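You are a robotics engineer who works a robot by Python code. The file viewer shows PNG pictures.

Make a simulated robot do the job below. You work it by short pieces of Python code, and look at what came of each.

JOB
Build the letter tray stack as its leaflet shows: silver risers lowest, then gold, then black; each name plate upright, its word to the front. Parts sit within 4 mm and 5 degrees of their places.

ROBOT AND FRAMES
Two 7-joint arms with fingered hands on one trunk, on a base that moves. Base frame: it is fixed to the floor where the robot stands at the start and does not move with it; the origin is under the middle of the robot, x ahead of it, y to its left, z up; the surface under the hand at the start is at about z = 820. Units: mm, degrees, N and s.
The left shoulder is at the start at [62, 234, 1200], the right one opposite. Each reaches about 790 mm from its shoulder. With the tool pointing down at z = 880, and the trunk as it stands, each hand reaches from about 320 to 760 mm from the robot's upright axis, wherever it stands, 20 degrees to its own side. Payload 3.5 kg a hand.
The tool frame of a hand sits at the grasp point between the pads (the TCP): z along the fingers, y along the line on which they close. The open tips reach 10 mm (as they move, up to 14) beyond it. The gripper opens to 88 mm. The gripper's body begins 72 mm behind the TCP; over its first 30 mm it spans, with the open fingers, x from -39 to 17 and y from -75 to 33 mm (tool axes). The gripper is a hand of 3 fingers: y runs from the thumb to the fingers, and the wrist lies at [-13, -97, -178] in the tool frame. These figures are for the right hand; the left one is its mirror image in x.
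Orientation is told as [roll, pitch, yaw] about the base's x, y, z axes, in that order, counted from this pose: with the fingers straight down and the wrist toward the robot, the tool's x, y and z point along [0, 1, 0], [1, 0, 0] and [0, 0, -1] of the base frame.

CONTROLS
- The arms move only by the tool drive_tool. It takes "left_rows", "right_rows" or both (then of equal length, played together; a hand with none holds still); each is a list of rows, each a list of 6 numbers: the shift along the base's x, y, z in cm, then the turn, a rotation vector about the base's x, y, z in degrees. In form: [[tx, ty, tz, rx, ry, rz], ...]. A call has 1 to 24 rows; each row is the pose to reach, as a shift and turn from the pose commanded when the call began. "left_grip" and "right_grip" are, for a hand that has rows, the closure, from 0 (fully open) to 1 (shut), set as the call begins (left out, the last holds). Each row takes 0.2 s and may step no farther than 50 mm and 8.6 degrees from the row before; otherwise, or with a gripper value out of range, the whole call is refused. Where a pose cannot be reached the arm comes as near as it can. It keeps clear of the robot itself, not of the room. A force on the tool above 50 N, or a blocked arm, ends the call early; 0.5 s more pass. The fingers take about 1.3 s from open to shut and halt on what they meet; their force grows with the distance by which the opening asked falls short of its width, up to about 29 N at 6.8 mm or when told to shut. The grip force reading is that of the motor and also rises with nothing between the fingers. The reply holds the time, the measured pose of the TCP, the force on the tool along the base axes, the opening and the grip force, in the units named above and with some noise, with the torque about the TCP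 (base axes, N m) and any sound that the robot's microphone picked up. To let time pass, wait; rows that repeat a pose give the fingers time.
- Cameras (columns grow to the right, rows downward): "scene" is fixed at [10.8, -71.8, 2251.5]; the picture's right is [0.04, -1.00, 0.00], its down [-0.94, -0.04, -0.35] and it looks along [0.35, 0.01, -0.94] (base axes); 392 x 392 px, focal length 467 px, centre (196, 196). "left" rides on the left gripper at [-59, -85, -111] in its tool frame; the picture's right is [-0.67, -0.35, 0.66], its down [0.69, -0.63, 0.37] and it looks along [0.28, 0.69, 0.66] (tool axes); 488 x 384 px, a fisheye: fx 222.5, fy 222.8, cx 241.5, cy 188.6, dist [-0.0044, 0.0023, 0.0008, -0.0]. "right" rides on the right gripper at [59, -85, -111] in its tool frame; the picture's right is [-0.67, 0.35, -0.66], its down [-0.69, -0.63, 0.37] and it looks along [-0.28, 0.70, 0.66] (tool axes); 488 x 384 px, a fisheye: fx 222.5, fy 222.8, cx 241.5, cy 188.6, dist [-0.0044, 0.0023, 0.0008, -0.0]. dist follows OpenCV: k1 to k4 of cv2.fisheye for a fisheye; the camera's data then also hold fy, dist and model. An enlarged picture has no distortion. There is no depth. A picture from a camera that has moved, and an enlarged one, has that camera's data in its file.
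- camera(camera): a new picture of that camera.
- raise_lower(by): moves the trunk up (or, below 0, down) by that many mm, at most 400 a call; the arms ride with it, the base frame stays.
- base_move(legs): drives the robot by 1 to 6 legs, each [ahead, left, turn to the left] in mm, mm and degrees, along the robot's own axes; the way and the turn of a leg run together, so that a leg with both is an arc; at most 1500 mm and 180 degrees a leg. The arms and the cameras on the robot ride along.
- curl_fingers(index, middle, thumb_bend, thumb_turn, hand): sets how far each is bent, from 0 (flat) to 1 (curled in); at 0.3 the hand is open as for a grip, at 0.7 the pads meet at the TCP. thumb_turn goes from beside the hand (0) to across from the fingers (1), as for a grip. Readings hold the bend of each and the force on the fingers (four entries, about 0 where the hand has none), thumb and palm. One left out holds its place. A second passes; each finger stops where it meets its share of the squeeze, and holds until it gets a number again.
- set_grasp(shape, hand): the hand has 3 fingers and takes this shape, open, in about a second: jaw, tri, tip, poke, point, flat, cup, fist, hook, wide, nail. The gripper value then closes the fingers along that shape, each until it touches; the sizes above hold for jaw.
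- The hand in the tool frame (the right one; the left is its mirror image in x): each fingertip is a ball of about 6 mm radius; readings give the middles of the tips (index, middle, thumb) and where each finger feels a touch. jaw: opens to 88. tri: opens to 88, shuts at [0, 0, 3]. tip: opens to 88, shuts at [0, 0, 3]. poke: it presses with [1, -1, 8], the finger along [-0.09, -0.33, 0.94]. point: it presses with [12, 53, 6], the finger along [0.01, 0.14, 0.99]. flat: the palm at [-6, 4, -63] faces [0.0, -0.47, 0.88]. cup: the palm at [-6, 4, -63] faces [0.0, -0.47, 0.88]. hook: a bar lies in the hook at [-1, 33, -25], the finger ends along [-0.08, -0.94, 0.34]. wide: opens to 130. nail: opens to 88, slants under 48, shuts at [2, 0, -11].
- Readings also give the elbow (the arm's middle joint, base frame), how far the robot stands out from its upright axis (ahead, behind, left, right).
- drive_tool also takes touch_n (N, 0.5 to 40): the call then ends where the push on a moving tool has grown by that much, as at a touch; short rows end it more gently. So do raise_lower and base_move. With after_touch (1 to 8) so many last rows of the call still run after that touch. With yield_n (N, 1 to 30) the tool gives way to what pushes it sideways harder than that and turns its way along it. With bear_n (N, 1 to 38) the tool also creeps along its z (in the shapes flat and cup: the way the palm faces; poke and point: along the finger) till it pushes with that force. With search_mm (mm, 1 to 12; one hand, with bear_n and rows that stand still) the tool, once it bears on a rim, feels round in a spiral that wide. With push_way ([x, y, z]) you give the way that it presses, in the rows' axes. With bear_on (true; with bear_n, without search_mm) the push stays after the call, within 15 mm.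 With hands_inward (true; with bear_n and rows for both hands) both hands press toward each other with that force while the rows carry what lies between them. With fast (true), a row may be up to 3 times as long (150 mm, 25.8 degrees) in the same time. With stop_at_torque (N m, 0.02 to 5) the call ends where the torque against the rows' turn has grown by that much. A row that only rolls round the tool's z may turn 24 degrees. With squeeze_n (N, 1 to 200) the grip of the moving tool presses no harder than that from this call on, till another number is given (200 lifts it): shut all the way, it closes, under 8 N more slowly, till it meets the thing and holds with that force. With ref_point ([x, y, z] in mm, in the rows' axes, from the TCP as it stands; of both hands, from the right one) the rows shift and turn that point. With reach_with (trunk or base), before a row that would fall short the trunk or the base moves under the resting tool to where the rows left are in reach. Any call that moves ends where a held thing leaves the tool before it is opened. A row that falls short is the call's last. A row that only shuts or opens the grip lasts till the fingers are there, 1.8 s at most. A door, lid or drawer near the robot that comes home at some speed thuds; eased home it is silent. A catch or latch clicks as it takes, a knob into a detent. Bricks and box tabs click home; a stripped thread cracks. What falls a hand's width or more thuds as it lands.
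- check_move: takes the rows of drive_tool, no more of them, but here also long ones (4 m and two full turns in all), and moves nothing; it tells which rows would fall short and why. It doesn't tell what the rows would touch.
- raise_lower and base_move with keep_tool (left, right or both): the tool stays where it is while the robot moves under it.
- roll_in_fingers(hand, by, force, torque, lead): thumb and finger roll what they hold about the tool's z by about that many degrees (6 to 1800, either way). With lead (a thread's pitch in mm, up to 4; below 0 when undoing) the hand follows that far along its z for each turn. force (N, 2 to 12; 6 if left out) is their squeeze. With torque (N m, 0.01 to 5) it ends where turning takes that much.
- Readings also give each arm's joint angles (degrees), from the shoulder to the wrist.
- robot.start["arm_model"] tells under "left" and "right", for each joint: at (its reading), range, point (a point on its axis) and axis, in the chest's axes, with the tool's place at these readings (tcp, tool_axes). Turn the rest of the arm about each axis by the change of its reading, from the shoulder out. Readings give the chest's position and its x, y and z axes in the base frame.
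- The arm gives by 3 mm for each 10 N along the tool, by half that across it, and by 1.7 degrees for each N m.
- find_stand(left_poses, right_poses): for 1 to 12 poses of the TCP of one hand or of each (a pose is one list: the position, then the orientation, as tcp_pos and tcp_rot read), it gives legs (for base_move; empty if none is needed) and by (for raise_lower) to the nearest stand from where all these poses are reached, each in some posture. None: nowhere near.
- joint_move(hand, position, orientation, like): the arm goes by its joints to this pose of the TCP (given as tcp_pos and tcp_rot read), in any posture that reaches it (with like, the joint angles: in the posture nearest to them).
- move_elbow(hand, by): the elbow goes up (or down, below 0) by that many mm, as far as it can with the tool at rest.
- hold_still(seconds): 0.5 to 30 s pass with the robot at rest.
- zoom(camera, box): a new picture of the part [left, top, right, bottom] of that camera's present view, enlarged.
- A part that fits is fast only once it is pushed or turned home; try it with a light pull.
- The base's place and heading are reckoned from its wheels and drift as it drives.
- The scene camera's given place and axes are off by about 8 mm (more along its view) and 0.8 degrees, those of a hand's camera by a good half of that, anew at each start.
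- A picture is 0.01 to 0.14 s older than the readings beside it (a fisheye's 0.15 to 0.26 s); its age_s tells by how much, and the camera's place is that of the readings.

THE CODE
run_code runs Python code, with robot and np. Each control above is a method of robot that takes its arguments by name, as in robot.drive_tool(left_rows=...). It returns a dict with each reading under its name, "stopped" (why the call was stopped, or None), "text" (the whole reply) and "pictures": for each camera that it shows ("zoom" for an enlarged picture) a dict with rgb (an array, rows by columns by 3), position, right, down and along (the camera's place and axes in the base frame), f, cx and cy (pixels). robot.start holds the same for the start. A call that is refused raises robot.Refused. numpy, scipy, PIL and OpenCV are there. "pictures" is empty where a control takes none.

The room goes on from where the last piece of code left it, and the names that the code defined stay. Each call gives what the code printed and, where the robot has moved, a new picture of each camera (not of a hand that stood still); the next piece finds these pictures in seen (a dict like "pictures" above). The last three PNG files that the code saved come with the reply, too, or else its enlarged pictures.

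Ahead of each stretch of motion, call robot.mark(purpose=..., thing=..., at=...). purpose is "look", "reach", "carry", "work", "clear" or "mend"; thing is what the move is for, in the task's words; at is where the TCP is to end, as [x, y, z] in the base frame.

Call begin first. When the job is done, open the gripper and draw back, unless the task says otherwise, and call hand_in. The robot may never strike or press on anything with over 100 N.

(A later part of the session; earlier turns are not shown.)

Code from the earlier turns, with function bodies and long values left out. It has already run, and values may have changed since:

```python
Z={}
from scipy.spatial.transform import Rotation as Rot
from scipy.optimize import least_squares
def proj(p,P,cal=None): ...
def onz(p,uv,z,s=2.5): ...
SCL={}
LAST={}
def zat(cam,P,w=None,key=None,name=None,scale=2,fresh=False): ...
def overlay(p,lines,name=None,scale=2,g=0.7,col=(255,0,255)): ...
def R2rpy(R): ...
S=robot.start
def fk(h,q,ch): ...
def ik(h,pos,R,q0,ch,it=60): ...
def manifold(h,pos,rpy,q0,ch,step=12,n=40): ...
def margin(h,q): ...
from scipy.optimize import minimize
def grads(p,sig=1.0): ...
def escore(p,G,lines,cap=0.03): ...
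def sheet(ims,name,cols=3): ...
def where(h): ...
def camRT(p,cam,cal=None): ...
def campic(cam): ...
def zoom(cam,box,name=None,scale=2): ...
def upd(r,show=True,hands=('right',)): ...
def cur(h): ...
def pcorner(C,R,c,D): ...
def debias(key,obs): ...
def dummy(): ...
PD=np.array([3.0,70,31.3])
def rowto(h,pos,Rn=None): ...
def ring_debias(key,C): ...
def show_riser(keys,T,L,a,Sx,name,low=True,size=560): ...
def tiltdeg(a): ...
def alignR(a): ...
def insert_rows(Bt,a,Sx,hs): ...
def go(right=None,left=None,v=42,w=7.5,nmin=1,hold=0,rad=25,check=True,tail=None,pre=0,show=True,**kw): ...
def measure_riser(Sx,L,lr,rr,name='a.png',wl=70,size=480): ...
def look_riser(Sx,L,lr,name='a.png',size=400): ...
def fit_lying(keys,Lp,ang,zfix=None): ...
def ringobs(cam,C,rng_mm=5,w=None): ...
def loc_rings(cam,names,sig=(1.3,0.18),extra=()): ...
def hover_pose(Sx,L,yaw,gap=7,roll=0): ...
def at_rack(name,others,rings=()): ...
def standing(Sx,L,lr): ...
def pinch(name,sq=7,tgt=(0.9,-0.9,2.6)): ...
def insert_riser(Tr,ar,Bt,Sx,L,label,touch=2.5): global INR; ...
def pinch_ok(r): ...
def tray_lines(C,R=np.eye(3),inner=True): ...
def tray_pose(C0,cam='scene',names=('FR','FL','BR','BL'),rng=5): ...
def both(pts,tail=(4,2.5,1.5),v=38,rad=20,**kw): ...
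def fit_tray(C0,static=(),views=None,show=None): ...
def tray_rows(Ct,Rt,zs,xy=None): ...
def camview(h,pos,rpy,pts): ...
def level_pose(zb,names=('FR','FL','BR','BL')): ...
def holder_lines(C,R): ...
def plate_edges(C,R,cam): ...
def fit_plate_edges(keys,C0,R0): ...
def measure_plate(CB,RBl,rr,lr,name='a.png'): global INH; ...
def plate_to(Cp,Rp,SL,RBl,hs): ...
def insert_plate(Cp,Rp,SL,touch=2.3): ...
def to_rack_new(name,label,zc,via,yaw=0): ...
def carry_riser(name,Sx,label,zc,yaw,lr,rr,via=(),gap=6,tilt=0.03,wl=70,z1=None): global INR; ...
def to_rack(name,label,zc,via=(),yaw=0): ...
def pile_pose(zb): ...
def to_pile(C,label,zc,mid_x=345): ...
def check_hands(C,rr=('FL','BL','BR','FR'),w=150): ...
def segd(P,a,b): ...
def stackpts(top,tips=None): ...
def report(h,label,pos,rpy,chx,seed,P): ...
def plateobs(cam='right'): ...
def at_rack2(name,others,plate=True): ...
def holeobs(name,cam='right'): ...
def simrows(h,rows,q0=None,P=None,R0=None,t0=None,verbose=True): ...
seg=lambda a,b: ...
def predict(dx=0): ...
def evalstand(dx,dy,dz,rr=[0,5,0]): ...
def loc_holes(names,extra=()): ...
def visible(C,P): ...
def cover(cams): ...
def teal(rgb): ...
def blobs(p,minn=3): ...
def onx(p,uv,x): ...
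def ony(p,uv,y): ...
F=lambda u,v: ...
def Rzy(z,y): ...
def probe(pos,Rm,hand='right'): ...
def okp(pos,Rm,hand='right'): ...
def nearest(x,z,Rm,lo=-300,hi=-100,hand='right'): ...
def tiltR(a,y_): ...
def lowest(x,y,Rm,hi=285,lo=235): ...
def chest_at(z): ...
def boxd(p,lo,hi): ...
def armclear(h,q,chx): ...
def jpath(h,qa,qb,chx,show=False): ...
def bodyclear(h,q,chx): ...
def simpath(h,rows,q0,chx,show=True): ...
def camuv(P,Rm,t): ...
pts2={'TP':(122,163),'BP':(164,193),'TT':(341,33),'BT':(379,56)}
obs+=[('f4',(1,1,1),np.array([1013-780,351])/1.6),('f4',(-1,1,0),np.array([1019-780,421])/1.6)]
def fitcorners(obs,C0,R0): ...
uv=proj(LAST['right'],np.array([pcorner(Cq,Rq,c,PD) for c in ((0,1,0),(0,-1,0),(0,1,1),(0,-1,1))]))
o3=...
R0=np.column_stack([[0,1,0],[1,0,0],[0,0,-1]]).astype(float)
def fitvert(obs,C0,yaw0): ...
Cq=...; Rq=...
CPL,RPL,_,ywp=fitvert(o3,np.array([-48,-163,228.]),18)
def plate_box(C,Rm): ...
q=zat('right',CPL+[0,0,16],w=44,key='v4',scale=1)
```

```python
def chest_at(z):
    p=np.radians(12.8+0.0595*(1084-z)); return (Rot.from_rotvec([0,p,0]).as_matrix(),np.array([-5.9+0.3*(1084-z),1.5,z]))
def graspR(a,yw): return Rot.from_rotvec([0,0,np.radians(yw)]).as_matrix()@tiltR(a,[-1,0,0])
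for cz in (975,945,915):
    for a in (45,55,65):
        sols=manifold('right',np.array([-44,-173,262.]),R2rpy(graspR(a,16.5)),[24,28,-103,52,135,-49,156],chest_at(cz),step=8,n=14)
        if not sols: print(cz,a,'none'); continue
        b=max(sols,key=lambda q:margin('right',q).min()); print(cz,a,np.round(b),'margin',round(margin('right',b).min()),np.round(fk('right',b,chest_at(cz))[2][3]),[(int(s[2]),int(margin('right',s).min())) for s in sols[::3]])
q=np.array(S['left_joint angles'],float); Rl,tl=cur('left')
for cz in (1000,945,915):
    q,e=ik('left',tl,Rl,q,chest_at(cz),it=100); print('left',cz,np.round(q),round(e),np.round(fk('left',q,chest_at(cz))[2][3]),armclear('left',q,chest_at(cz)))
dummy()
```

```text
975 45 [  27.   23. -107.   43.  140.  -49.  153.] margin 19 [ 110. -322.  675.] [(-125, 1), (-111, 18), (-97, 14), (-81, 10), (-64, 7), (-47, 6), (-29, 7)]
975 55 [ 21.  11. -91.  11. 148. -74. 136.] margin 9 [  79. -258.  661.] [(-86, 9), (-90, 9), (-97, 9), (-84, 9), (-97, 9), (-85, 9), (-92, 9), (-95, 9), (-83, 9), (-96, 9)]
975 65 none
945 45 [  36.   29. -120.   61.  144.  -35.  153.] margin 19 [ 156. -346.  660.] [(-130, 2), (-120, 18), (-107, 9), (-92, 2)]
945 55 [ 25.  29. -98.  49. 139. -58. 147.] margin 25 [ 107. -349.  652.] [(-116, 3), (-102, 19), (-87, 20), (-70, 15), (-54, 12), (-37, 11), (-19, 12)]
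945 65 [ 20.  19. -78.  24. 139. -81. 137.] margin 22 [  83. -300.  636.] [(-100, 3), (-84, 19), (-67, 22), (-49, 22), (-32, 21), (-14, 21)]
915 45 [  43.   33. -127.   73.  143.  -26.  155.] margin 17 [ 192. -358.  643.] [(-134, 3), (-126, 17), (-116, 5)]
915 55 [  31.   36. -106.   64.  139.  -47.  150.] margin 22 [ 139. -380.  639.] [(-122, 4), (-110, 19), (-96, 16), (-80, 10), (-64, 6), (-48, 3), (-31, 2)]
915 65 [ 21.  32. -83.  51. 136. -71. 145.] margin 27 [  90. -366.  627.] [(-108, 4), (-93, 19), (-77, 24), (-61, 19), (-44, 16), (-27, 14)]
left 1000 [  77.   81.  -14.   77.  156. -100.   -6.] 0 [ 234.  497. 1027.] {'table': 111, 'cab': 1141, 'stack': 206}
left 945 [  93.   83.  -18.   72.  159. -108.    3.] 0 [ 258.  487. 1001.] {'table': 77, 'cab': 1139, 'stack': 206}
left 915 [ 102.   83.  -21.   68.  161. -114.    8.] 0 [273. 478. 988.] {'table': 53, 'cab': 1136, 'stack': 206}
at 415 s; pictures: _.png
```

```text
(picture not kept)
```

```python
r=upd(robot.raise_lower(by=-140,keep_tool='left'),hands=('right','left'))
r=upd(robot.set_grasp(shape='tip',hand='right'))
print(S['chest position'],S['chest axes'],S['stands out'],S['trunk travel left (down, up)'])
ch=(np.array(S['chest axes']).T,np.array(S['chest position']))
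campic('right'); q=zat('right',CPL+[0,0,16],w=60,key='v5',scale=1); overlay(q,plate_box(CPL,RPL),'a.png',2,g=0.5)
```

```text
t 417.4 stopped: None
  right [-119.9, -380.0, 389.7] [-52.0, 0.1, -167.8] F [-0.4, 0.9, 1.0] T [-0.03, 0.0, 0.03] w 39.3 g 0.0 
     q [-6.7, 71.0, -62.5, 85.2, 123.7, -58.1, 138.7] elb [32.6, -517.2, 793.5] ff [0.0, 0.0, 0.0, 0.0, 0.0, 0.1] tips [[5.1, 25.3, 3.8], [-10.5, 26.1, 2.1], [-0.2, -27.5, 3.0]]
  left [521.9, 331.7, 1089.8] [-0.2, -25.4, -62.1] F [0.7, 0.5, -0.1] T [0.03, 0.02, 0.02] w 32.6 g 0.1 
     q [104.0, 87.8, -17.6, 72.7, 163.5, -113.5, 9.9] elb [280.0, 484.4, 983.3] ff [0.1, 0.1, 0.0, 0.0, 0.0, 0.1] tips [[-5.1, 23.0, 4.1], [10.1, 21.6, 3.3], [0.5, -23.1, 2.0]]
t 418.3 stopped: None
  right [-119.8, -380.0, 389.4] [-52.0, 0.0, -167.8] F [-0.2, 0.5, -0.3] T [-0.01, 0.03, 0.03] w 82.2 g 0.0 
     q [-6.7, 70.9, -62.5, 85.2, 123.8, -58.2, 138.8] elb [32.6, -517.2, 793.5] ff [0.1, 0.0, 0.0, 0.0, 0.0, 0.0] tips [[-0.8, 48.1, 3.1], [-7.3, -2.9, -37.4], [-0.4, -48.1, 2.3]]
[69.6, -0.0, 916.7] [[0.8847, -0.0004, -0.4663], [0.0005, 1.0, 0.0001], [0.4663, -0.0004, 0.8847]] [599.0, 250.0, 557.0, 582.0] [-26.0, 429.0]
at 418 s; pictures: scene, right, a.png
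```

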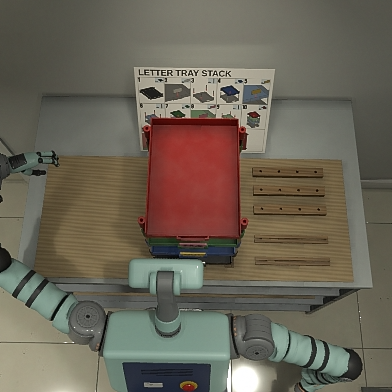

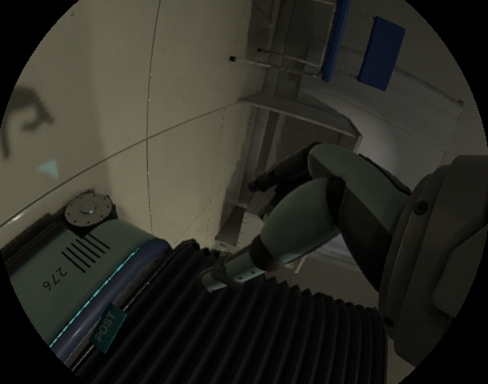

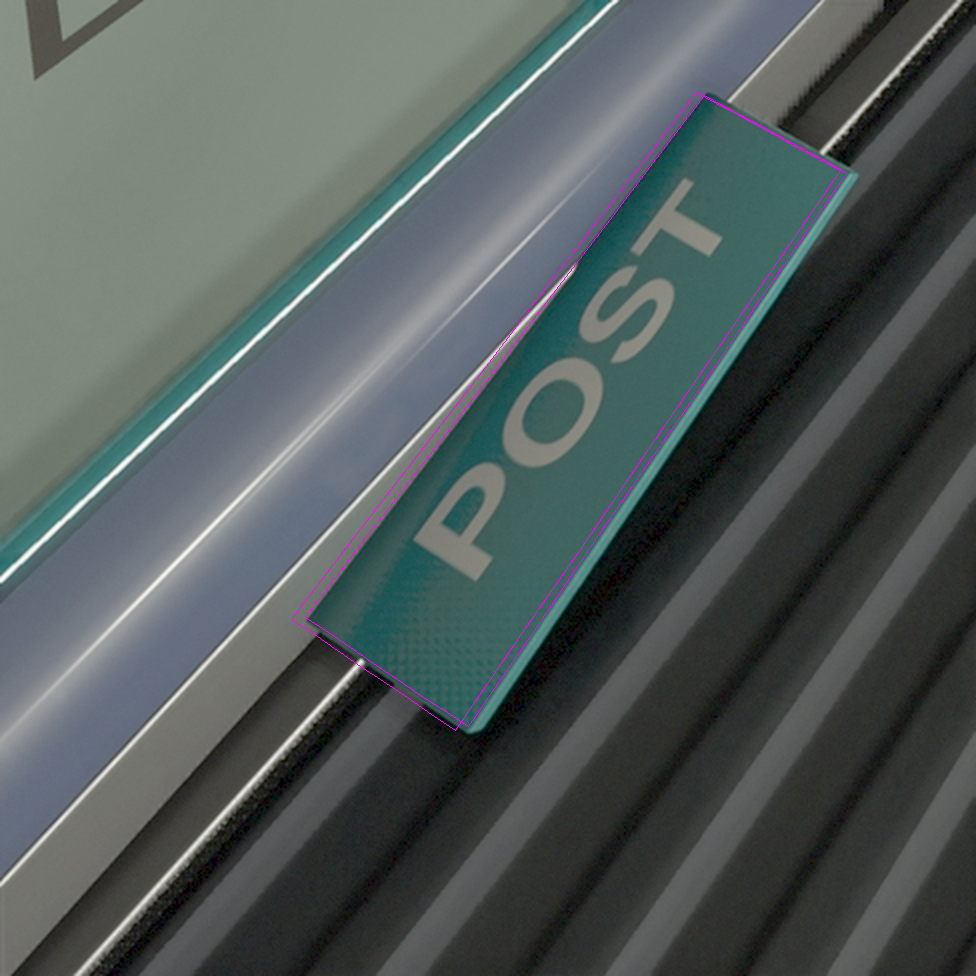

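```python
def sil_edges(C,Rm,p,rng=(0,1)):
    "edges of the plate that border a face turned to the camera"
    cp=camRT(p,p['cam'],None)[1]; d=(cp-(C+Rm@[0,0,-PD[2]/2]))@Rm; sx,sy,sz=np.sign(d); zt=0 if sz>0 else 1
    c=lambda *a:pcorner(C,Rm,a,PD); seg=lambda a,b,n:np.linspace(a,b,n)[1:-1]
    return [seg(c(sx,1,1-zt),c(sx,-1,1-zt),30),seg(c(-sx,1,zt),c(-sx,-1,zt),30),seg(c(sx,1,zt),c(sx,-1,zt),16),seg(c(sx,-sy,0),c(sx,-sy,1),20),seg(c(-sx,sy,0),c(-sx,sy,1),20)]
def fit_pl(keys,C0,R0,dof=(0,1,2,3,4,5),steps=((5,1.2),(2.5,.6),(1.2,.25),(1.2,.12))):
    dof=list(dof)
    def un(y):
        x=np.zeros(6); x[dof]=y; Rm=Rot.from_rotvec(np.radians(x[3:]*2)).as_matrix()@R0; return C0+R0@[0,0,-15]+x[:3]+Rm@[0,0,15],Rm
    y=np.zeros(len(dof))
    for sig,st in steps:
        Gs={k:grads(Z[k],sig) for k in keys}
        s=minimize(lambda y:-sum(escore(Z[k],Gs[k],sil_edges(*un(y),Z[k]),cap=0.04/sig) for k in keys),y,method='Nelder-Mead',options=dict(xatol=0.02,fatol=1e-6,initial_simplex=np.vstack([y,y+np.eye(len(y))*st]),maxfev=400)); y=s.x
    return (*un(y),-s.fun)
o5=[('v5',c,np.array(p)/2) for c,p in (((-1,1,0),(309,621)),((-1,1,1),(470,732)),((-1,-1,0),(708,94)),((-1,-1,1),(849,172)),((1,-1,1),(858,175)))]
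Cq,Rq,res,yw=fitvert(o5,CPL,16.4); print(Cq,yw,np.round(res,1))
C5,R5,sc=fit_pl(['v5'],Cq,Rq,dof=(0,1,2,5)); print(C5,R5[:,1],sc)
overlay(Z['v5'],sil_edges(C5,R5,Z['v5']),'a.png',1.6,g=0.5)
CPL,RPL=C5,R5; ywp=np.degrees(np.arctan2(R5[1,1],R5[0,1])); Mid=CPL+[0,0,15.6]
for a in (50,55,60,65):
    sols=manifold('right',Mid+[0,0,3],R2rpy(graspR(a,ywp)),[31,36,-106,64,139,-47,150],ch,step=8,n=14)
    if not sols: print(a,'none'); continue
    b=max(sols,key=lambda q:margin('right',q).min()); print(a,np.round(b),'margin',round(margin('right',b).min()),np.round(fk('right',b,ch)[2][3]),armclear('right',b,ch))
    print('    ',[(dz,robot.find_stand(right_poses=[list(map(float,Mid+[0,0,dz]))+list(map(float,R2rpy(graspR(a,ywp))))])['text'].replace('\n',' ')) for dz in (0,3,7)])
```

```text
[ -44.6  -171.84  244.22] 17.07109257883779 [-0.8 -0.1  0.8 -0.2 -0.5  0.2  0.7  0.3 -0.3 -0.1]
[ -44.43 -173.58  244.92] [0.96 0.29 0.  ] 0.024709998504367548
50 [  41.   35. -119.   70.  141.  -32.  150.] margin 22 [ 184. -372.  637.] {'table': 18, 'cab': 441, 'stack': 141}
     [(0, 'legs: [] by: 0.0'), (3, 'legs: [] by: 0.0'), (7, 'legs: [] by: 0.0')]
55 [  33.   37. -105.   66.  137.  -44.  149.] margin 23 [ 152. -383.  636.] {'table': 51, 'cab': 417, 'stack': 159}
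     [(0, 'legs: [] by: 0.0'), (3, 'legs: [] by: 0.0'), (7, 'legs: [] by: 0.0')]
60 [ 29.  36. -96.  60. 137. -55. 145.] margin 27 [ 130. -381.  632.] {'table': 73, 'cab': 411, 'stack': 169}
     [(0, 'legs: [] by: 0.0'), (3, 'legs: [] by: 0.0'), (7, 'legs: [] by: 0.0')]
65 [ 23.  33. -82.  53. 133. -69. 144.] margin 28 [ 101. -372.  627.] {'table': 94, 'cab': 410, 'stack': 180}
     [(0, 'legs: [] by: 0.0'), (3, 'legs: [] by: 0.0'), (7, 'legs: [] by: 0.0')]
at 418 s; pictures: scene, a.png
```

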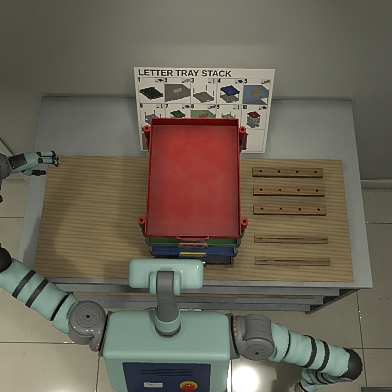

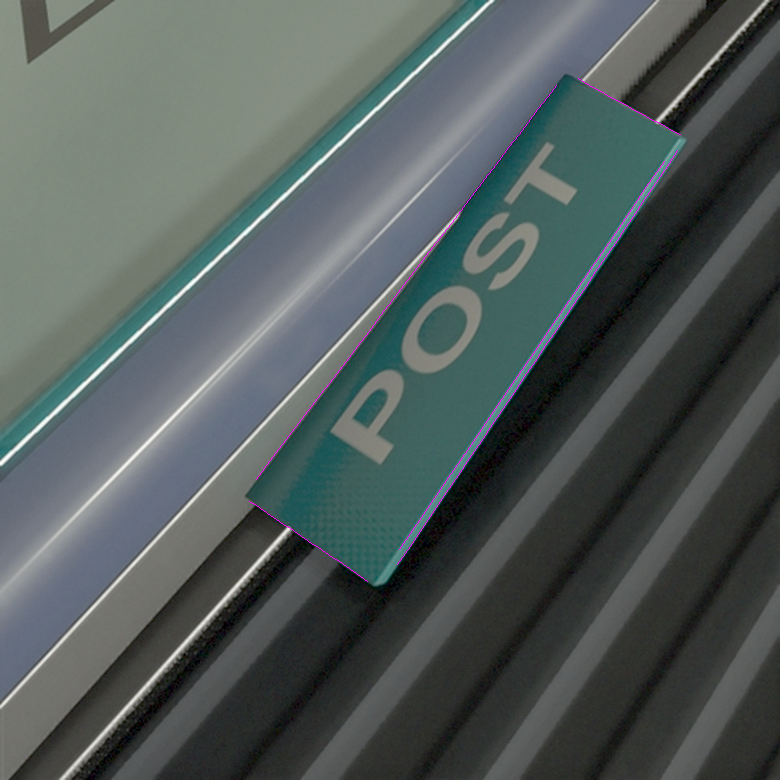

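```python
Rg=graspR(62,ywp); TIPC=np.array([-0.4,0,2.7])
Pg=Mid+[0,0,1.5]-Rg@TIPC; P1=Pg-Rg[:,2]*35
q0=np.array(S['right_joint angles']); qP,e=ik('right',P1,Rg,[27,36,-91,60,136,-60,145],ch,it=100); print(np.round(qP),e)
print(jpath('right',q0,qP,ch,True))
dmin=[]
for f in np.linspace(0,1,21):
    p,Rr,pts,_=fk('right',q0+f*(qP-q0),ch); dmin.append(int(min(np.linalg.norm(p+Rr@np.array(tp_)-(Mid+s*RPL[:,1])) for tp_ in S['right_fingertips'] for s in (-35,0,35))))
print(dmin); assert min(dmin)>28
r=upd(robot.joint_move(hand='right',position=P1.tolist(),orientation=[float(x) for x in R2rpy(Rg)],like=[float(x) for x in qP]))
campic('right'); q=zat('right',Mid,w=150,key='v6',scale=1)
C6,R6,sc=fit_pl(['v6'],CPL,RPL,dof=(0,1,2,5),steps=((9,2),(5,1.2),(2.5,.6),(1.2,.25),(1.2,.12))); R,t=cur('right'); print(C6,R6[:,1],sc,'mid in tool',(C6+[0,0,15.6]-t)@R,'long in tool',R6[:,1]@R)
overlay(q,sil_edges(C6,R6,q),'a.png',2,g=0.5)
```

```text
[ 27.  41. -91.  63. 137. -61. 144.] 0.04218433851545211
0.0 [-120. -378.  394.] wrist [   2. -487.  514.] {'table': 131, 'cab': 254, 'stack': 247}
0.1 [-116. -361.  379.] wrist [   6. -474.  496.] {'table': 130, 'cab': 261, 'stack': 244}
0.2 [-110. -343.  365.] wrist [  11. -459.  479.] {'table': 127, 'cab': 270, 'stack': 239}
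0.3 [-104. -325.  352.] wrist [  17. -444.  463.] {'table': 123, 'cab': 280, 'stack': 234}
0.4 [ -97. -307.  340.] wrist [  25. -428.  447.] {'table': 119, 'cab': 291, 'stack': 228}
0.5 [ -89. -289.  328.] wrist [  35. -412.  432.] {'table': 114, 'cab': 303, 'stack': 221}
0.6 [ -80. -271.  317.] wrist [  46. -394.  418.] {'table': 108, 'cab': 317, 'stack': 213}
0.7 [ -70. -254.  306.] wrist [  58. -377.  405.] {'table': 102, 'cab': 332, 'stack': 204}
0.8 [ -59. -237.  297.] wrist [  71. -359.  393.] {'table': 95, 'cab': 349, 'stack': 196}
0.9 [ -47. -221.  288.] wrist [  86. -341.  383.] {'table': 88, 'cab': 366, 'stack': 186}
1.0 [ -35. -206.  279.] wrist [ 101. -322.  374.] {'table': 77, 'cab': 385, 'stack': 176}
{'table': 77, 'cab': 254, 'stack': 176}
[225, 214, 203, 192, 181, 170, 159, 149, 139, 129, 120, 111, 102, 92, 83, 75, 68, 59, 51, 43, 37]
t 419.7 stopped: None
  right [-35.3, -205.3, 280.5] [-62.0, 0.0, -163.5] F [-0.2, -1.5, 1.0] T [0.02, 0.03, -0.02] w 82.6 g 0.0 
     q [26.1, 42.0, -89.7, 64.2, 135.1, -61.1, 145.8] elb [119.9, -410.9, 650.4] ff [0.0, 0.1, 0.1, 0.0, 0.0, 0.0] tips [[-0.4, 48.7, 2.3], [-7.1, -2.7, -39.1], [0.0, -50.6, 0.1]]
[ -44.63 -176.19  245.7 ] [0.97 0.25 0.  ] 0.02235732189112262 mid in tool [ 0.9   0.09 35.9 ] long in tool [ 0.02 -1.   -0.04]
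at 420 s; pictures: scene, right, a.png
```

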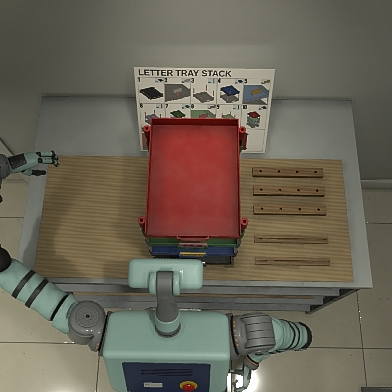

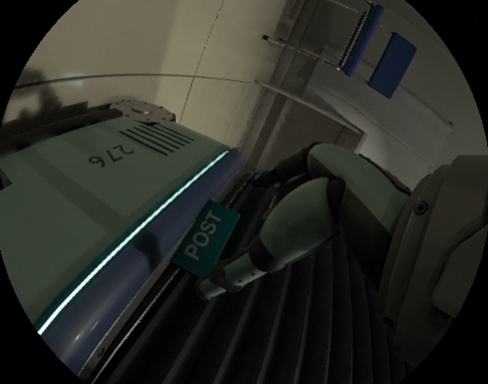

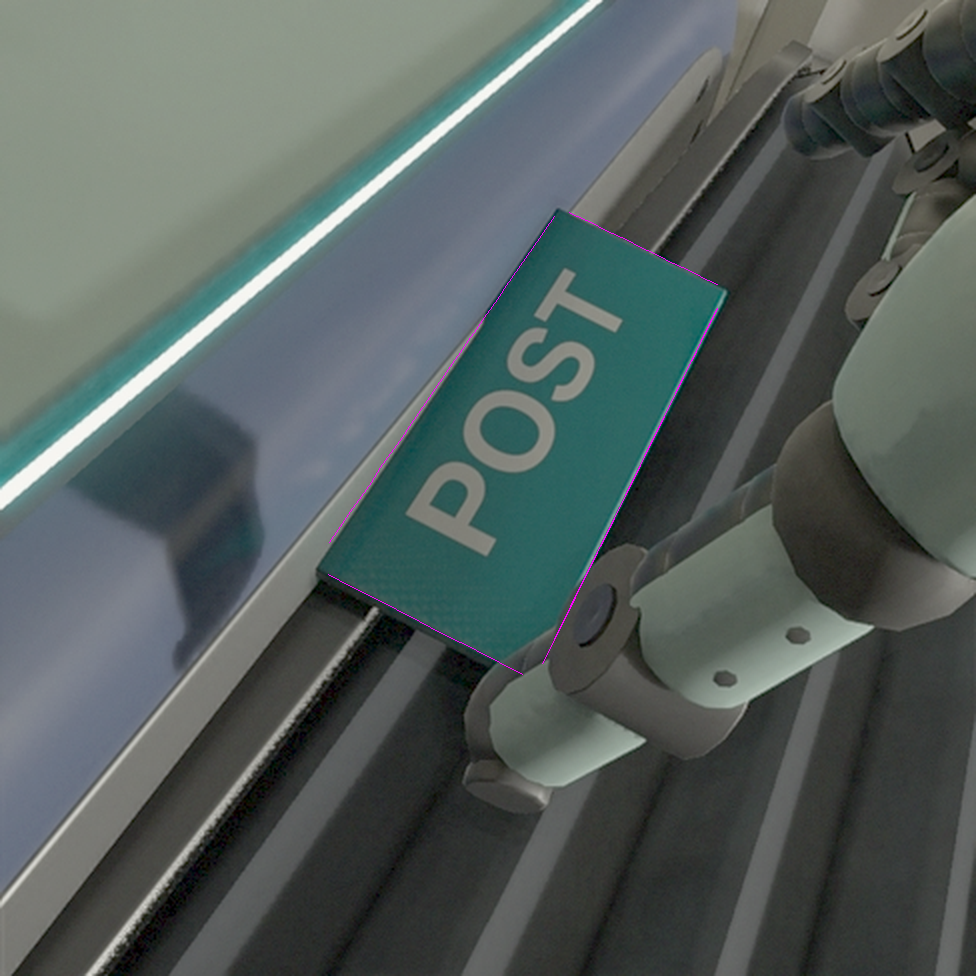

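```python
def sil_edges(C,Rm,p):
    cp=camRT(p,p['cam'],None)[1]; d=(cp-(C+Rm@[0,0,-PD[2]/2]))@Rm; sx,sy,sz=np.sign(d); zt=0 if sz>0 else 1
    c=lambda *a:pcorner(C,Rm,a,PD); seg=lambda a,b,n:np.linspace(a,b,n)[1:-1]
    return [seg(c(sx,1,1-zt),c(sx,-1,1-zt),30),seg(c(-sx,1,zt),c(-sx,-1,zt),30),seg(c(sx,1,zt),c(sx,-1,zt),16),seg(c(sx,-sy,0),c(sx,-sy,1),20),seg(c(sx,sy,0),c(sx,sy,1),20),seg(c(-sx,sy,0),c(-sx,sy,1),10)]
o6=[('v6',c,np.array(p)/2) for c,p in (((-1,1,0),(331,573)),((1,1,0),(317,573)),((-1,-1,0),(556,210)),((-1,-1,1),(723,290)))]
Cq,Rq,res,yw=fitvert(o6,CPL,17); print(Cq,yw,np.round(res,1))
C6,R6,sc=fit_pl(['v6'],Cq,Rq,dof=(0,1,2,5),steps=((2.5,.6),(1.2,.25),(1.2,.12))); R,t=cur('right'); print(C6,np.degrees(np.arctan2(R6[1,1],R6[0,1])),sc,'mid in tool',(C6+[0,0,15.6]-t)@R,'long in tool',R6[:,1]@R)
def ballring(p,c,r=6):
    cp=camRT(p,p['cam'],None)[1]; d=(c-cp)/np.linalg.norm(c-cp); a=np.cross(d,[0,0,1.]); a/=np.linalg.norm(a); b=np.cross(d,a); th=np.linspace(0,2*np.pi,40)
    return c+r*(np.cos(th)[:,None]*a+np.sin(th)[:,None]*b)
tp_=[t+R@np.array(v) for v in ([-0.5,48.5,2.7],[-0.2,-49.3,1.3])]
overlay(Z['v6'],sil_edges(C6,R6,Z['v6'])+[ballring(Z['v6'],c) for c in tp_],'a.png',2,g=0.5)
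```

```text
[ -49.7  -169.82  244.72] 19.45968805957366 [-3.7 -1.9  3.3  2.   1.6  0.2 -0.9 -0.2]
[ -43.76 -176.11  245.74] 15.637859286740278 0.022119925200698793 mid in tool [ 0.94 -0.77 35.72] long in tool [ 0.   -1.   -0.02]
at 420 s; pictures: a.png
```

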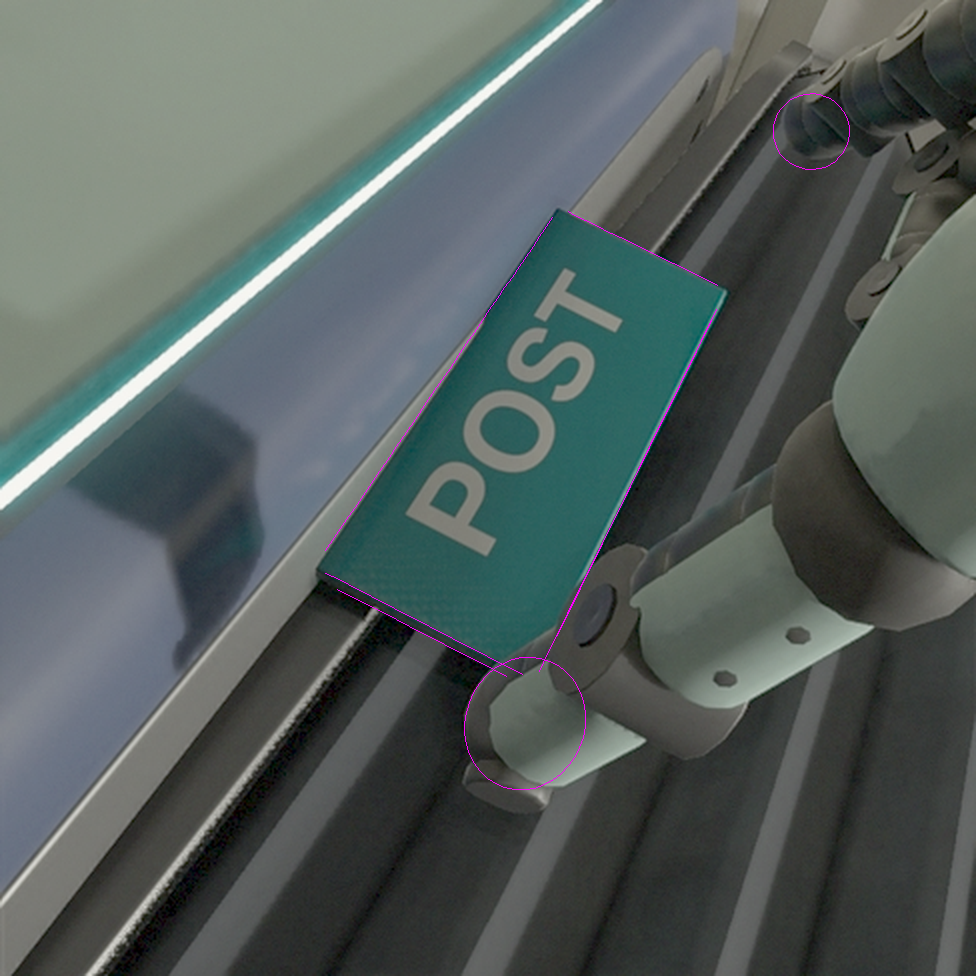

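```python
def onplane(p,uv,P0,n):
    a=onz(p,uv,0,1); b=onz(p,uv,500,1); s=((P0-a)@n)/((b-a)@n); return a+s*(b-a)
R,t=cur('right')
for nm,uv,xo in (('thumb joint',(597,615),7.5),('index dip',(828,80),6.5),('index pip',(910,27),7),('thumb tip',(525,722),0),('index tip',(815,125),0)):
    print(nm,np.round((onplane(Z['v6'],np.array(uv)/2,t+R[:,0]*xo,R[:,0])-t)@R,1))
ims=[]
for i,c in enumerate(((0,1,0),(0,-1,0),(0,-1,1),(0,1,1))):
    q=zat('right',pcorner(C6,R6,c,PD),w=30,key=f'c{i}',scale=1); ims.append(overlay(q,[],None,1.4,g=0.45))
sheet(ims,'a.png',2)
```

```text
thumb joint [  7.5 -44.4 -16.5]
index dip [ 6.5 46.8 -7.9]
index pip [  7.   47.7 -24.3]
thumb tip [  0.  -49.3   1.2]
index tip [ 0.  49.3  1.8]
at 420 s; pictures: a.png
```

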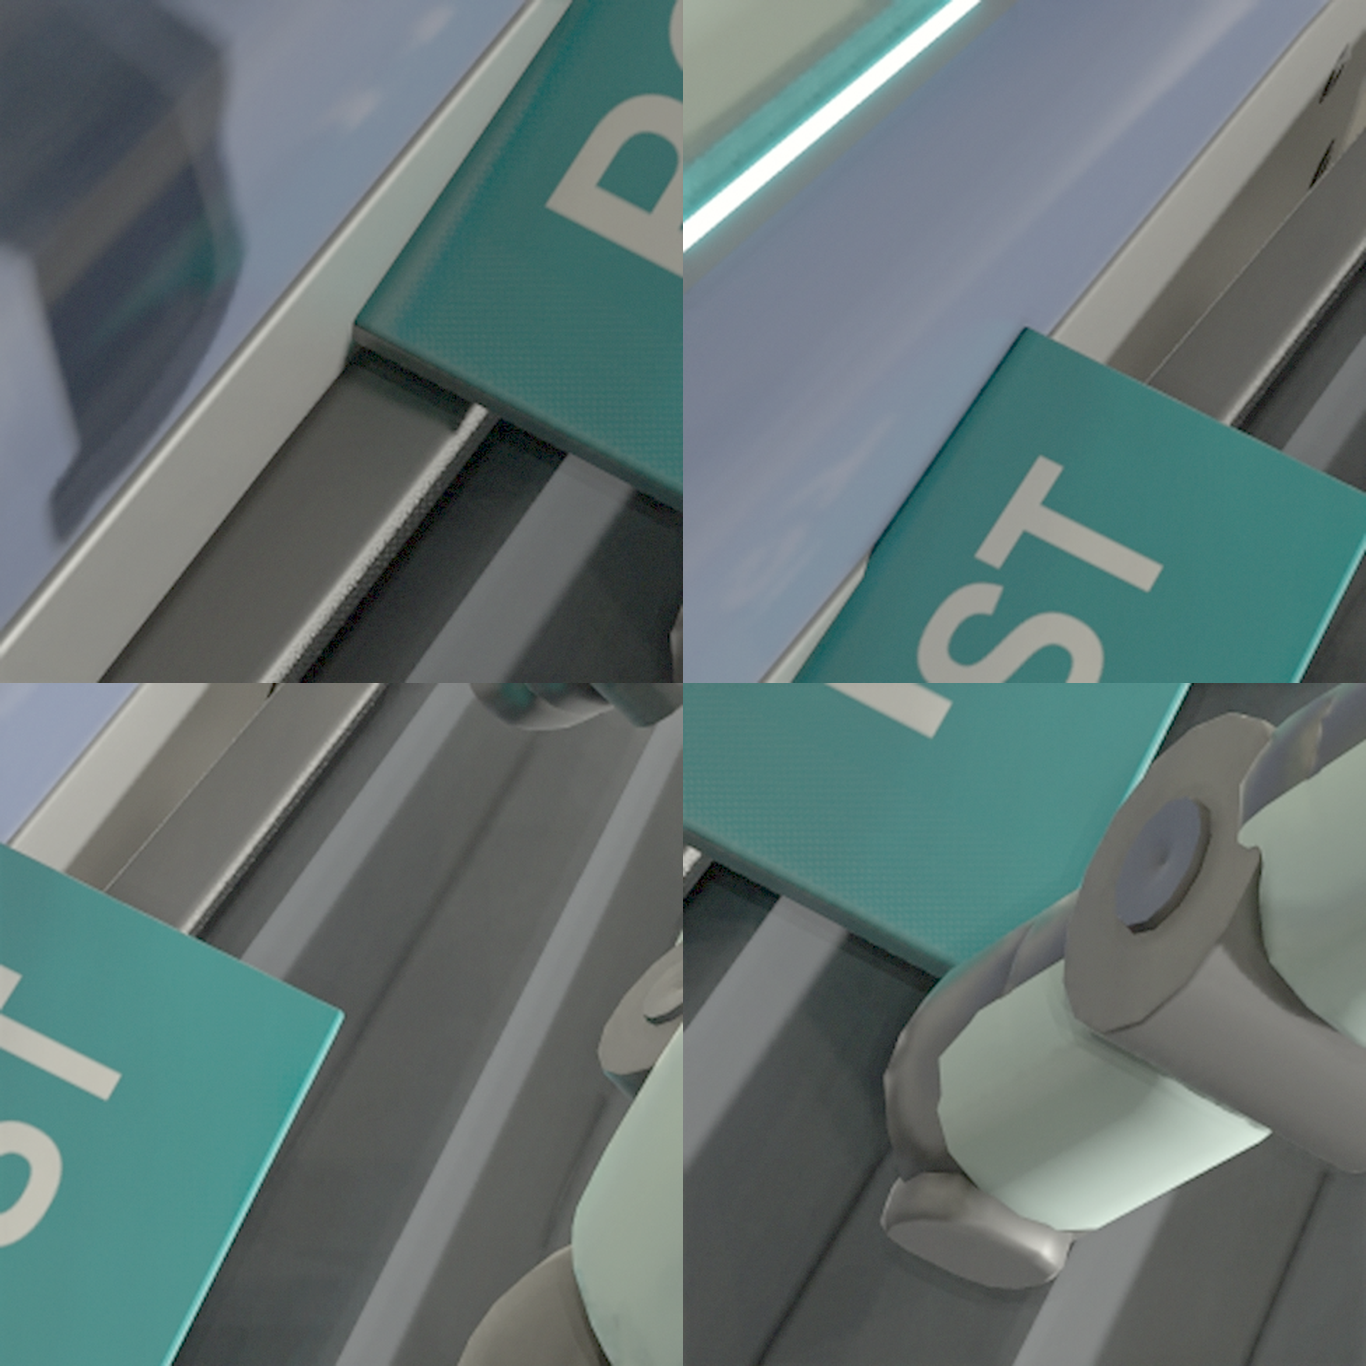

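```python
ptobs=[('c0',(-1,1,0),(356,322)),('c0',(1,1,0),(352,340)),('c1',(-1,-1,0),(342,327)),('c2',(-1,-1,1),(338,328)),('c2',(1,-1,1),(344,333))]
lnobs=[('c3',(1,1,0),(1,1,1),(262,305)),('c3',(1,1,0),(1,1,1),(100,214)),('c3',(1,1,1),(1,-1,1),(470,68)),('c2',(1,1,1),(1,-1,1),(171,682)),('c0',(-1,1,0),(-1,-1,0),(575,0)),('c1',(-1,1,0),(-1,-1,0),(113,682))]
def fitpl2(D,free=False):
    def un(x): return C6+x[:3],Rot.from_rotvec(np.radians([x[4]*free,0,x[3]])).as_matrix()@R6
    def f(x):
        C,Rm=un(x); r=[proj(Z[k],pcorner(C,Rm,c,D))-np.array(uv)/1.4 for k,c,uv in ptobs]
        for k,a,b,uv in lnobs:
            A,B=proj(Z[k],pcorner(C,Rm,a,D)),proj(Z[k],pcorner(C,Rm,b,D)); d=(B-A)/np.linalg.norm(B-A); w=np.array(uv)/1.4-A; r.append([d[0]*w[1]-d[1]*w[0]])
        return np.concatenate(r+[[x[4]*0.01]])
    s=least_squares(f,np.zeros(5)); C,Rm=un(s.x); print(D,np.round(C,1),'yaw',round(np.degrees(np.arctan2(Rm[1,1],Rm[0,1])),1),round(s.x[4],1),'mid in tool',(C+[0,0,D[2]/2]-t)@R,np.round(s.fun,1)); return C,Rm
for D in ([3,70,31.3],[3,69.5,31],[3,70,31.5],[3,70,32]): fitpl2(np.array(D,float))
C7,R7=fitpl2(PD); fitpl2(PD,True)
Mid=C7+[0,0,15.6]; ywp=np.degrees(np.arctan2(R7[1,1],R7[0,1])); Rg=graspR(62,ywp)
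for dep in (1,-1.5,-4):
    Pg=Mid+[0,0,3.5]-Rg@[-0.3,-0.3,dep]; print(dep,Pg,robot.check_move(right_rows=[rowto('right',Pg,Rg)])['text'])
dummy()
```

```text
[ 3.  70.  31.3] [ -45.2 -174.6  245.4] yaw 17.6 0.0 mid in tool [ 0.33  0.17 37.48] [-0.8  2.4  1.7  2.9  3.6 -2.8  4.4 -3.8 -6.9  7.6  4.4 -0.4 -2.1  2.1  1.3  3.8  0. ]
[ 3.  69.5 31. ] [ -44.  -175.8  245.7] yaw 17.4 0.0 mid in tool [ 0.86 -0.6  36.16] [-0.8  2.2  1.6  3.   4.  -2.8  4.4 -3.9 -7.   7.6  4.3 -0.5 -2.   2.1  1.2  3.7  0. ]
[ 3.  70.  31.5] [ -45.7 -174.   245.2] yaw 18.1 0.0 mid in tool [ 0.07  0.52 38.17] [-0.7  2.7  2.   2.9  2.7 -3.   4.5 -3.6 -6.7  7.6  4.6 -0.3 -2.3  1.9  1.5  4.1  0. ]
[ 3. 70. 32.] [ -47.1 -172.5  244.7] yaw 19.3 0.0 mid in tool [-0.59  1.36 39.88] [-0.3  3.6  2.8  2.9  0.5 -3.6  4.6 -3.  -6.3  7.6  4.9  0.1 -2.9  1.4  1.9  5.   0. ]
[ 3.  70.  31.3] [ -45.2 -174.6  245.4] yaw 17.6 0.0 mid in tool [ 0.33  0.17 37.48] [-0.8  2.4  1.7  2.9  3.6 -2.8  4.4 -3.8 -6.9  7.6  4.4 -0.4 -2.1  2.1  1.3  3.8  0. ]
[ 3.  70.  31.3] [ -45.2 -174.6  245.4] yaw 17.7 -0.1 mid in tool [ 0.32  0.22 37.53] [-0.8  2.3  1.7  2.8  3.8 -3.   4.4 -3.7 -6.9  7.7  4.2 -0.5 -1.9  2.1  1.2  3.8 -0. ]
1 [ -45.16 -175.69  264.7 ] every row is in reach
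right fingertips at the last pose, as now bent (base frame): [[-92.0, -188.0, 264.0], [-32.0, -205.0, 290.0], [3.0, -159.0, 265.0]]
-1.5 [ -45.83 -173.58  263.53] every row is in reach
right fingertips at the last pose, as now bent (base frame): [[-92.0, -186.0, 263.0], [-33.0, -203.0, 289.0], [2.0, -157.0, 264.0]]
-4 [ -46.5  -171.48  262.36] every row is in reach
right fingertips at the last pose, as now bent (base frame): [[-93.0, -184.0, 262.0], [-33.0, -201.0, 288.0], [2.0, -155.0, 262.0]]
at 420 s; pictures: scene, _.png
```

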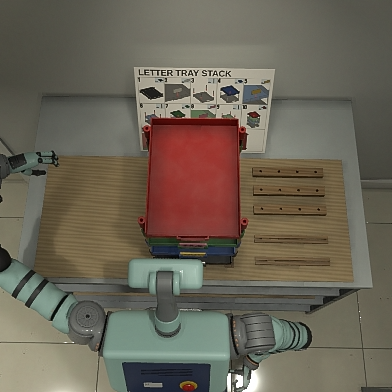

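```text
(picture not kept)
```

```python
Pg=Mid+[0,0,3.5]-Rg@[-0.3,-0.3,-1.0]
robot.mark(purpose='mend',thing='teal POST name plate',at=Pg.tolist())
full=np.array(rowto('right',Pg,Rg))
rw=[list(full*[f,f,f,min(1,2*f),min(1,2*f),min(1,2*f)]) for f in (0.08,0.22,0.4,0.58,0.74,0.86,0.94,0.985,1)]
r=upd(robot.drive_tool(right_rows=rw,touch_n=3))
campic('right'); q=zat('right',Mid,w=170,key='v7',scale=1)
C8,R8,sc=fit_pl(['v7'],C7,R7,dof=(0,1,2),steps=((6,1.2),(2.5,.6),(1.2,.25),(1.2,.12))); R,t=cur('right'); print(C8,sc,'mid in tool',(C8+[0,0,15.6]-t)@R,'long in tool',R8[:,1]@R)
overlay(q,sil_edges(C8,R8,q),'a.png',2.2,g=0.5)
```

```text
t 421.9 stopped: None
  right [-45.8, -172.5, 264.6] [-61.9, 0.3, -162.4] F [0.1, -0.9, 0.1] T [0.03, 0.01, 0.01] w 82.6 g 0.1 
     q [26.0, 35.8, -90.3, 59.4, 133.0, -59.6, 146.7] elb [116.6, -381.6, 630.9] ff [0.0, 0.0, 0.1, 0.1, 0.0, 0.0] tips [[-0.4, 48.7, 2.3], [-7.1, -2.7, -39.1], [0.0, -50.6, 0.1]]
    right joints allow a turn about the tool's z of [10.0, -10.0]
[ -46.34 -173.01  244.71] 0.018323924375841703 mid in tool [1.86 0.99 2.56] long in tool [ 0. -1.  0.]
at 422 s; pictures: scene, right, a.png
```

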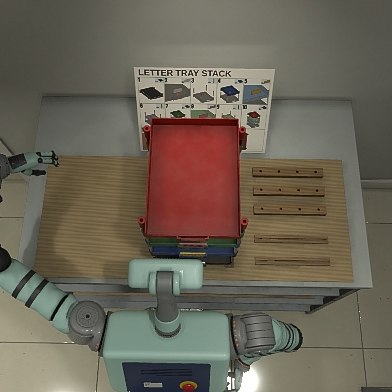

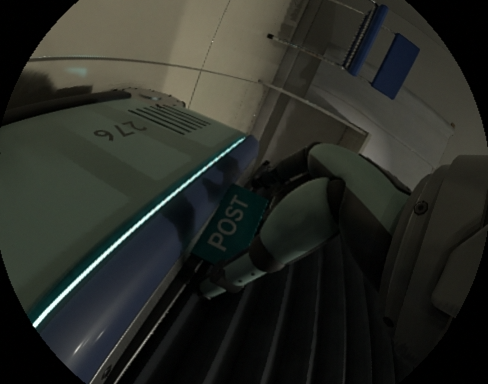

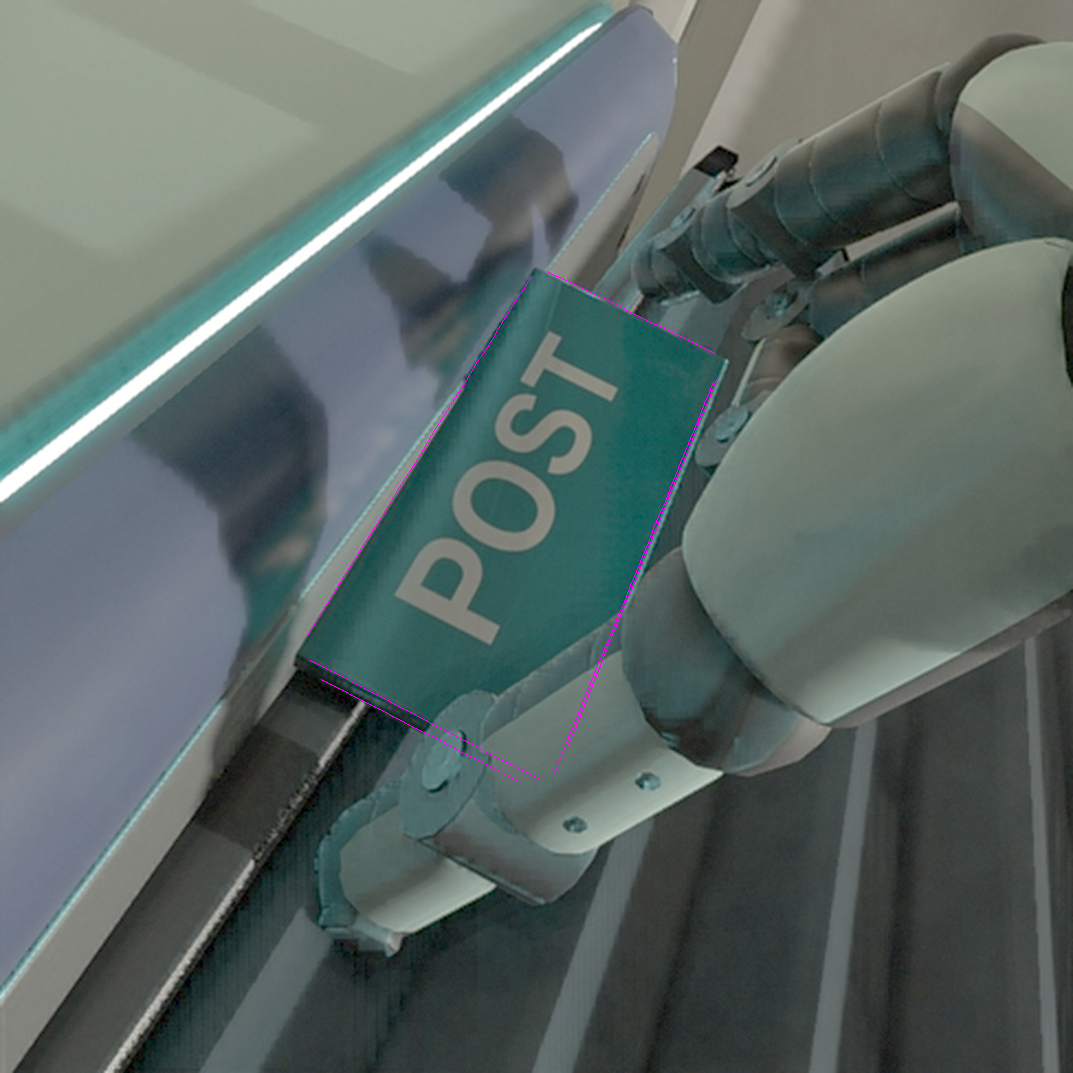

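```python
R,t=cur('right'); d=R@np.array([0.3,1.3,2.3])/10
c=robot.check_move(right_rows=[list(d)+[0,0,0]])['text']; print(c)
r=upd(robot.drive_tool(right_rows=[list(d*0.6)+[0,0,0],list(d)+[0,0,0],list(d)+[0,0,0]],right_grip=0.1,touch_n=3))
campic('right'); q=zat('right',Mid,w=170,key='v7',scale=1)
C8,R8,sc=fit_pl(['v7'],C8,R8,dof=(0,1,2),steps=((6,1.2),(2.5,.6),(1.2,.25),(1.2,.12))); R,t=cur('right'); print(C8,sc,'mid in tool',(C8+[0,0,15.6]-t)@R,'long in tool',R8[:,1]@R)
overlay(q,sil_edges(C8,R8,q),'a.png',2.2,g=0.5)
```

```text
every row is in reach
right fingertips at the last pose, as now bent (base frame): [[-94.0, -185.0, 262.0], [-34.0, -202.0, 288.0], [1.0, -156.0, 262.0]]
t 422.9 stopped: None
  right [-46.2, -172.5, 262.4] [-61.9, 0.3, -162.4] F [0.7, 0.9, -0.1] T [0.02, 0.02, -0.01] w 77.5 g 0.1 
     q [25.9, 35.4, -90.4, 59.2, 132.9, -59.5, 146.7] elb [114.7, -380.4, 630.5] ff [0.0, 0.1, 0.0, 0.0, 0.0, 0.1] tips [[0.0, 45.4, 3.3], [-7.4, -3.1, -39.4], [0.3, -47.4, 2.6]]
    right joints allow a turn about the tool's z of [0.0, 0.0]
[ -47.13 -174.4   244.06] 0.01773866342083259 mid in tool [ 2.47  1.88 -0.12] long in tool [ 0. -1.  0.]
at 423 s; pictures: scene, right, a.png
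```

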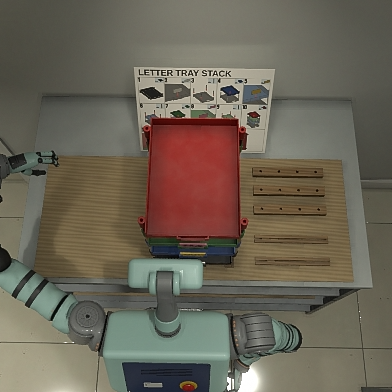

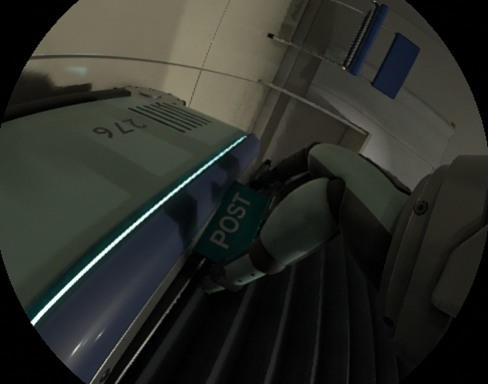

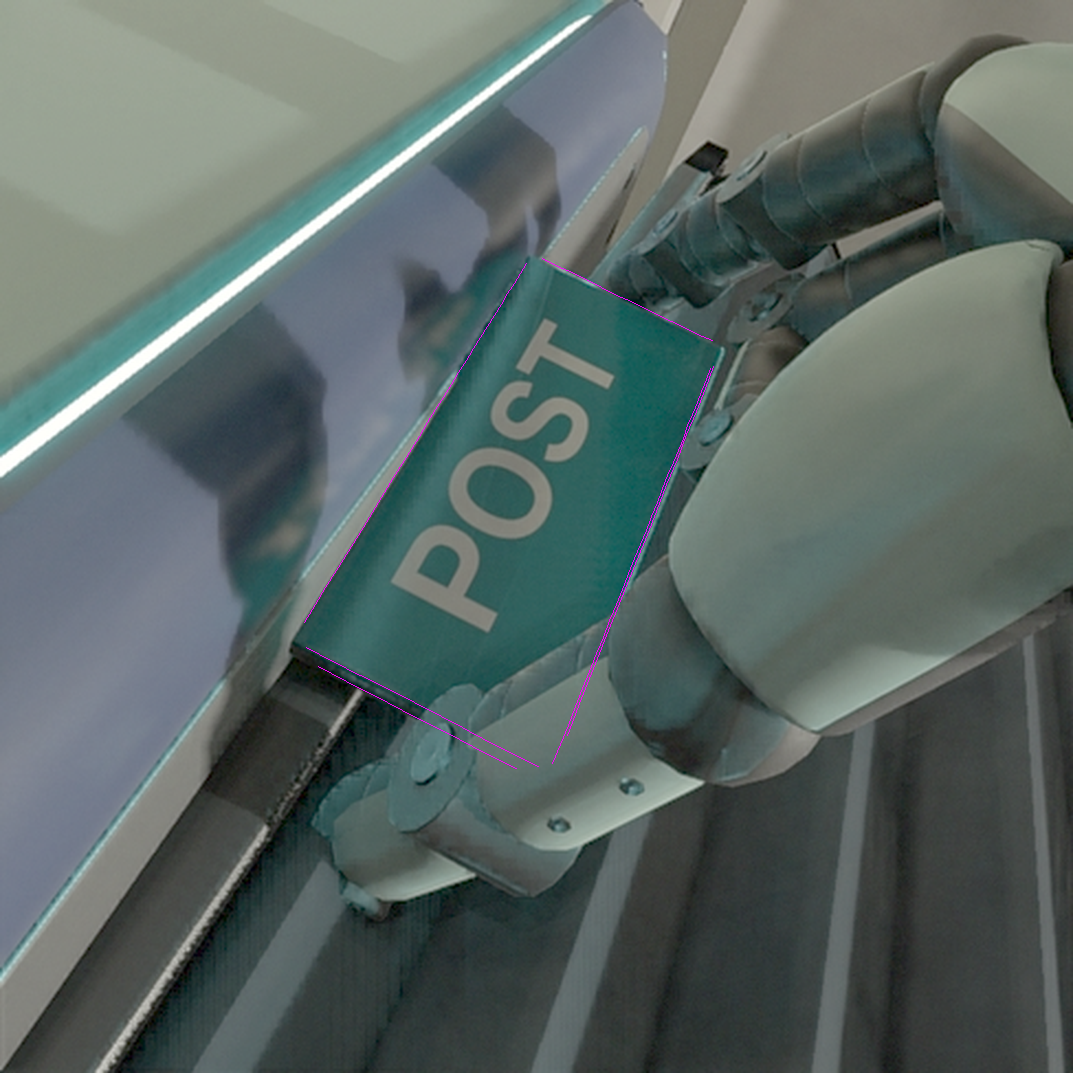

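```python
R,t=cur('right'); d=R@np.array([0.3,2.3,-0.2])/10
r=upd(robot.drive_tool(right_rows=[list(d)+[0,0,0]]*6,right_grip=1.0,squeeze_n=4))
campic('right'); q=zat('right',Mid,w=170,key='v7',scale=1)
C8,R8,sc=fit_pl(['v7'],C8,R8,steps=((6,1.2),(2.5,.6),(1.2,.25),(1.2,.12))); R,t=cur('right'); print(C8,sc,'mid in tool',(C8+R8@[0,0,-15.6]-t)@R,'long in tool',R8[:,1]@R,'up',R8[:,2])
overlay(q,sil_edges(C8,R8,q),'a.png',2.2,g=0.5)
```

```text
t 424.3 stopped: None
  right [-47.2, -173.2, 263.4] [-61.9, 0.3, -162.4] F [0.0, 0.6, 0.3] T [0.02, 0.02, -0.01] w 61.1 g 4.1 
     q [25.7, 35.2, -90.2, 58.6, 133.0, -59.6, 146.3] elb [114.1, -383.1, 629.8] ff [4.5, 0.0, 0.0, 0.0, 4.5, 0.1] tips [[-0.4, 35.3, 2.7], [-7.3, -2.6, -45.4], [-0.3, -40.3, 1.9]]
    left_mean force [0.02, -0.03, -0.06]
    right_mean force [0.09, -0.27, 0.17]
    right_touch [[0.7, 34.1, -2.1], None, [-0.1, -36.4, -4.4]]
    right joints allow a turn about the tool's z of [0.0, -10.0]
[ -45.65 -176.48  244.16] 0.018270085719454692 mid in tool [ 3.31 -0.84 -4.29] long in tool [ 0.02 -1.   -0.04] up [-0.01  0.05 -1.  ]
at 424 s; pictures: scene, right, a.png
```

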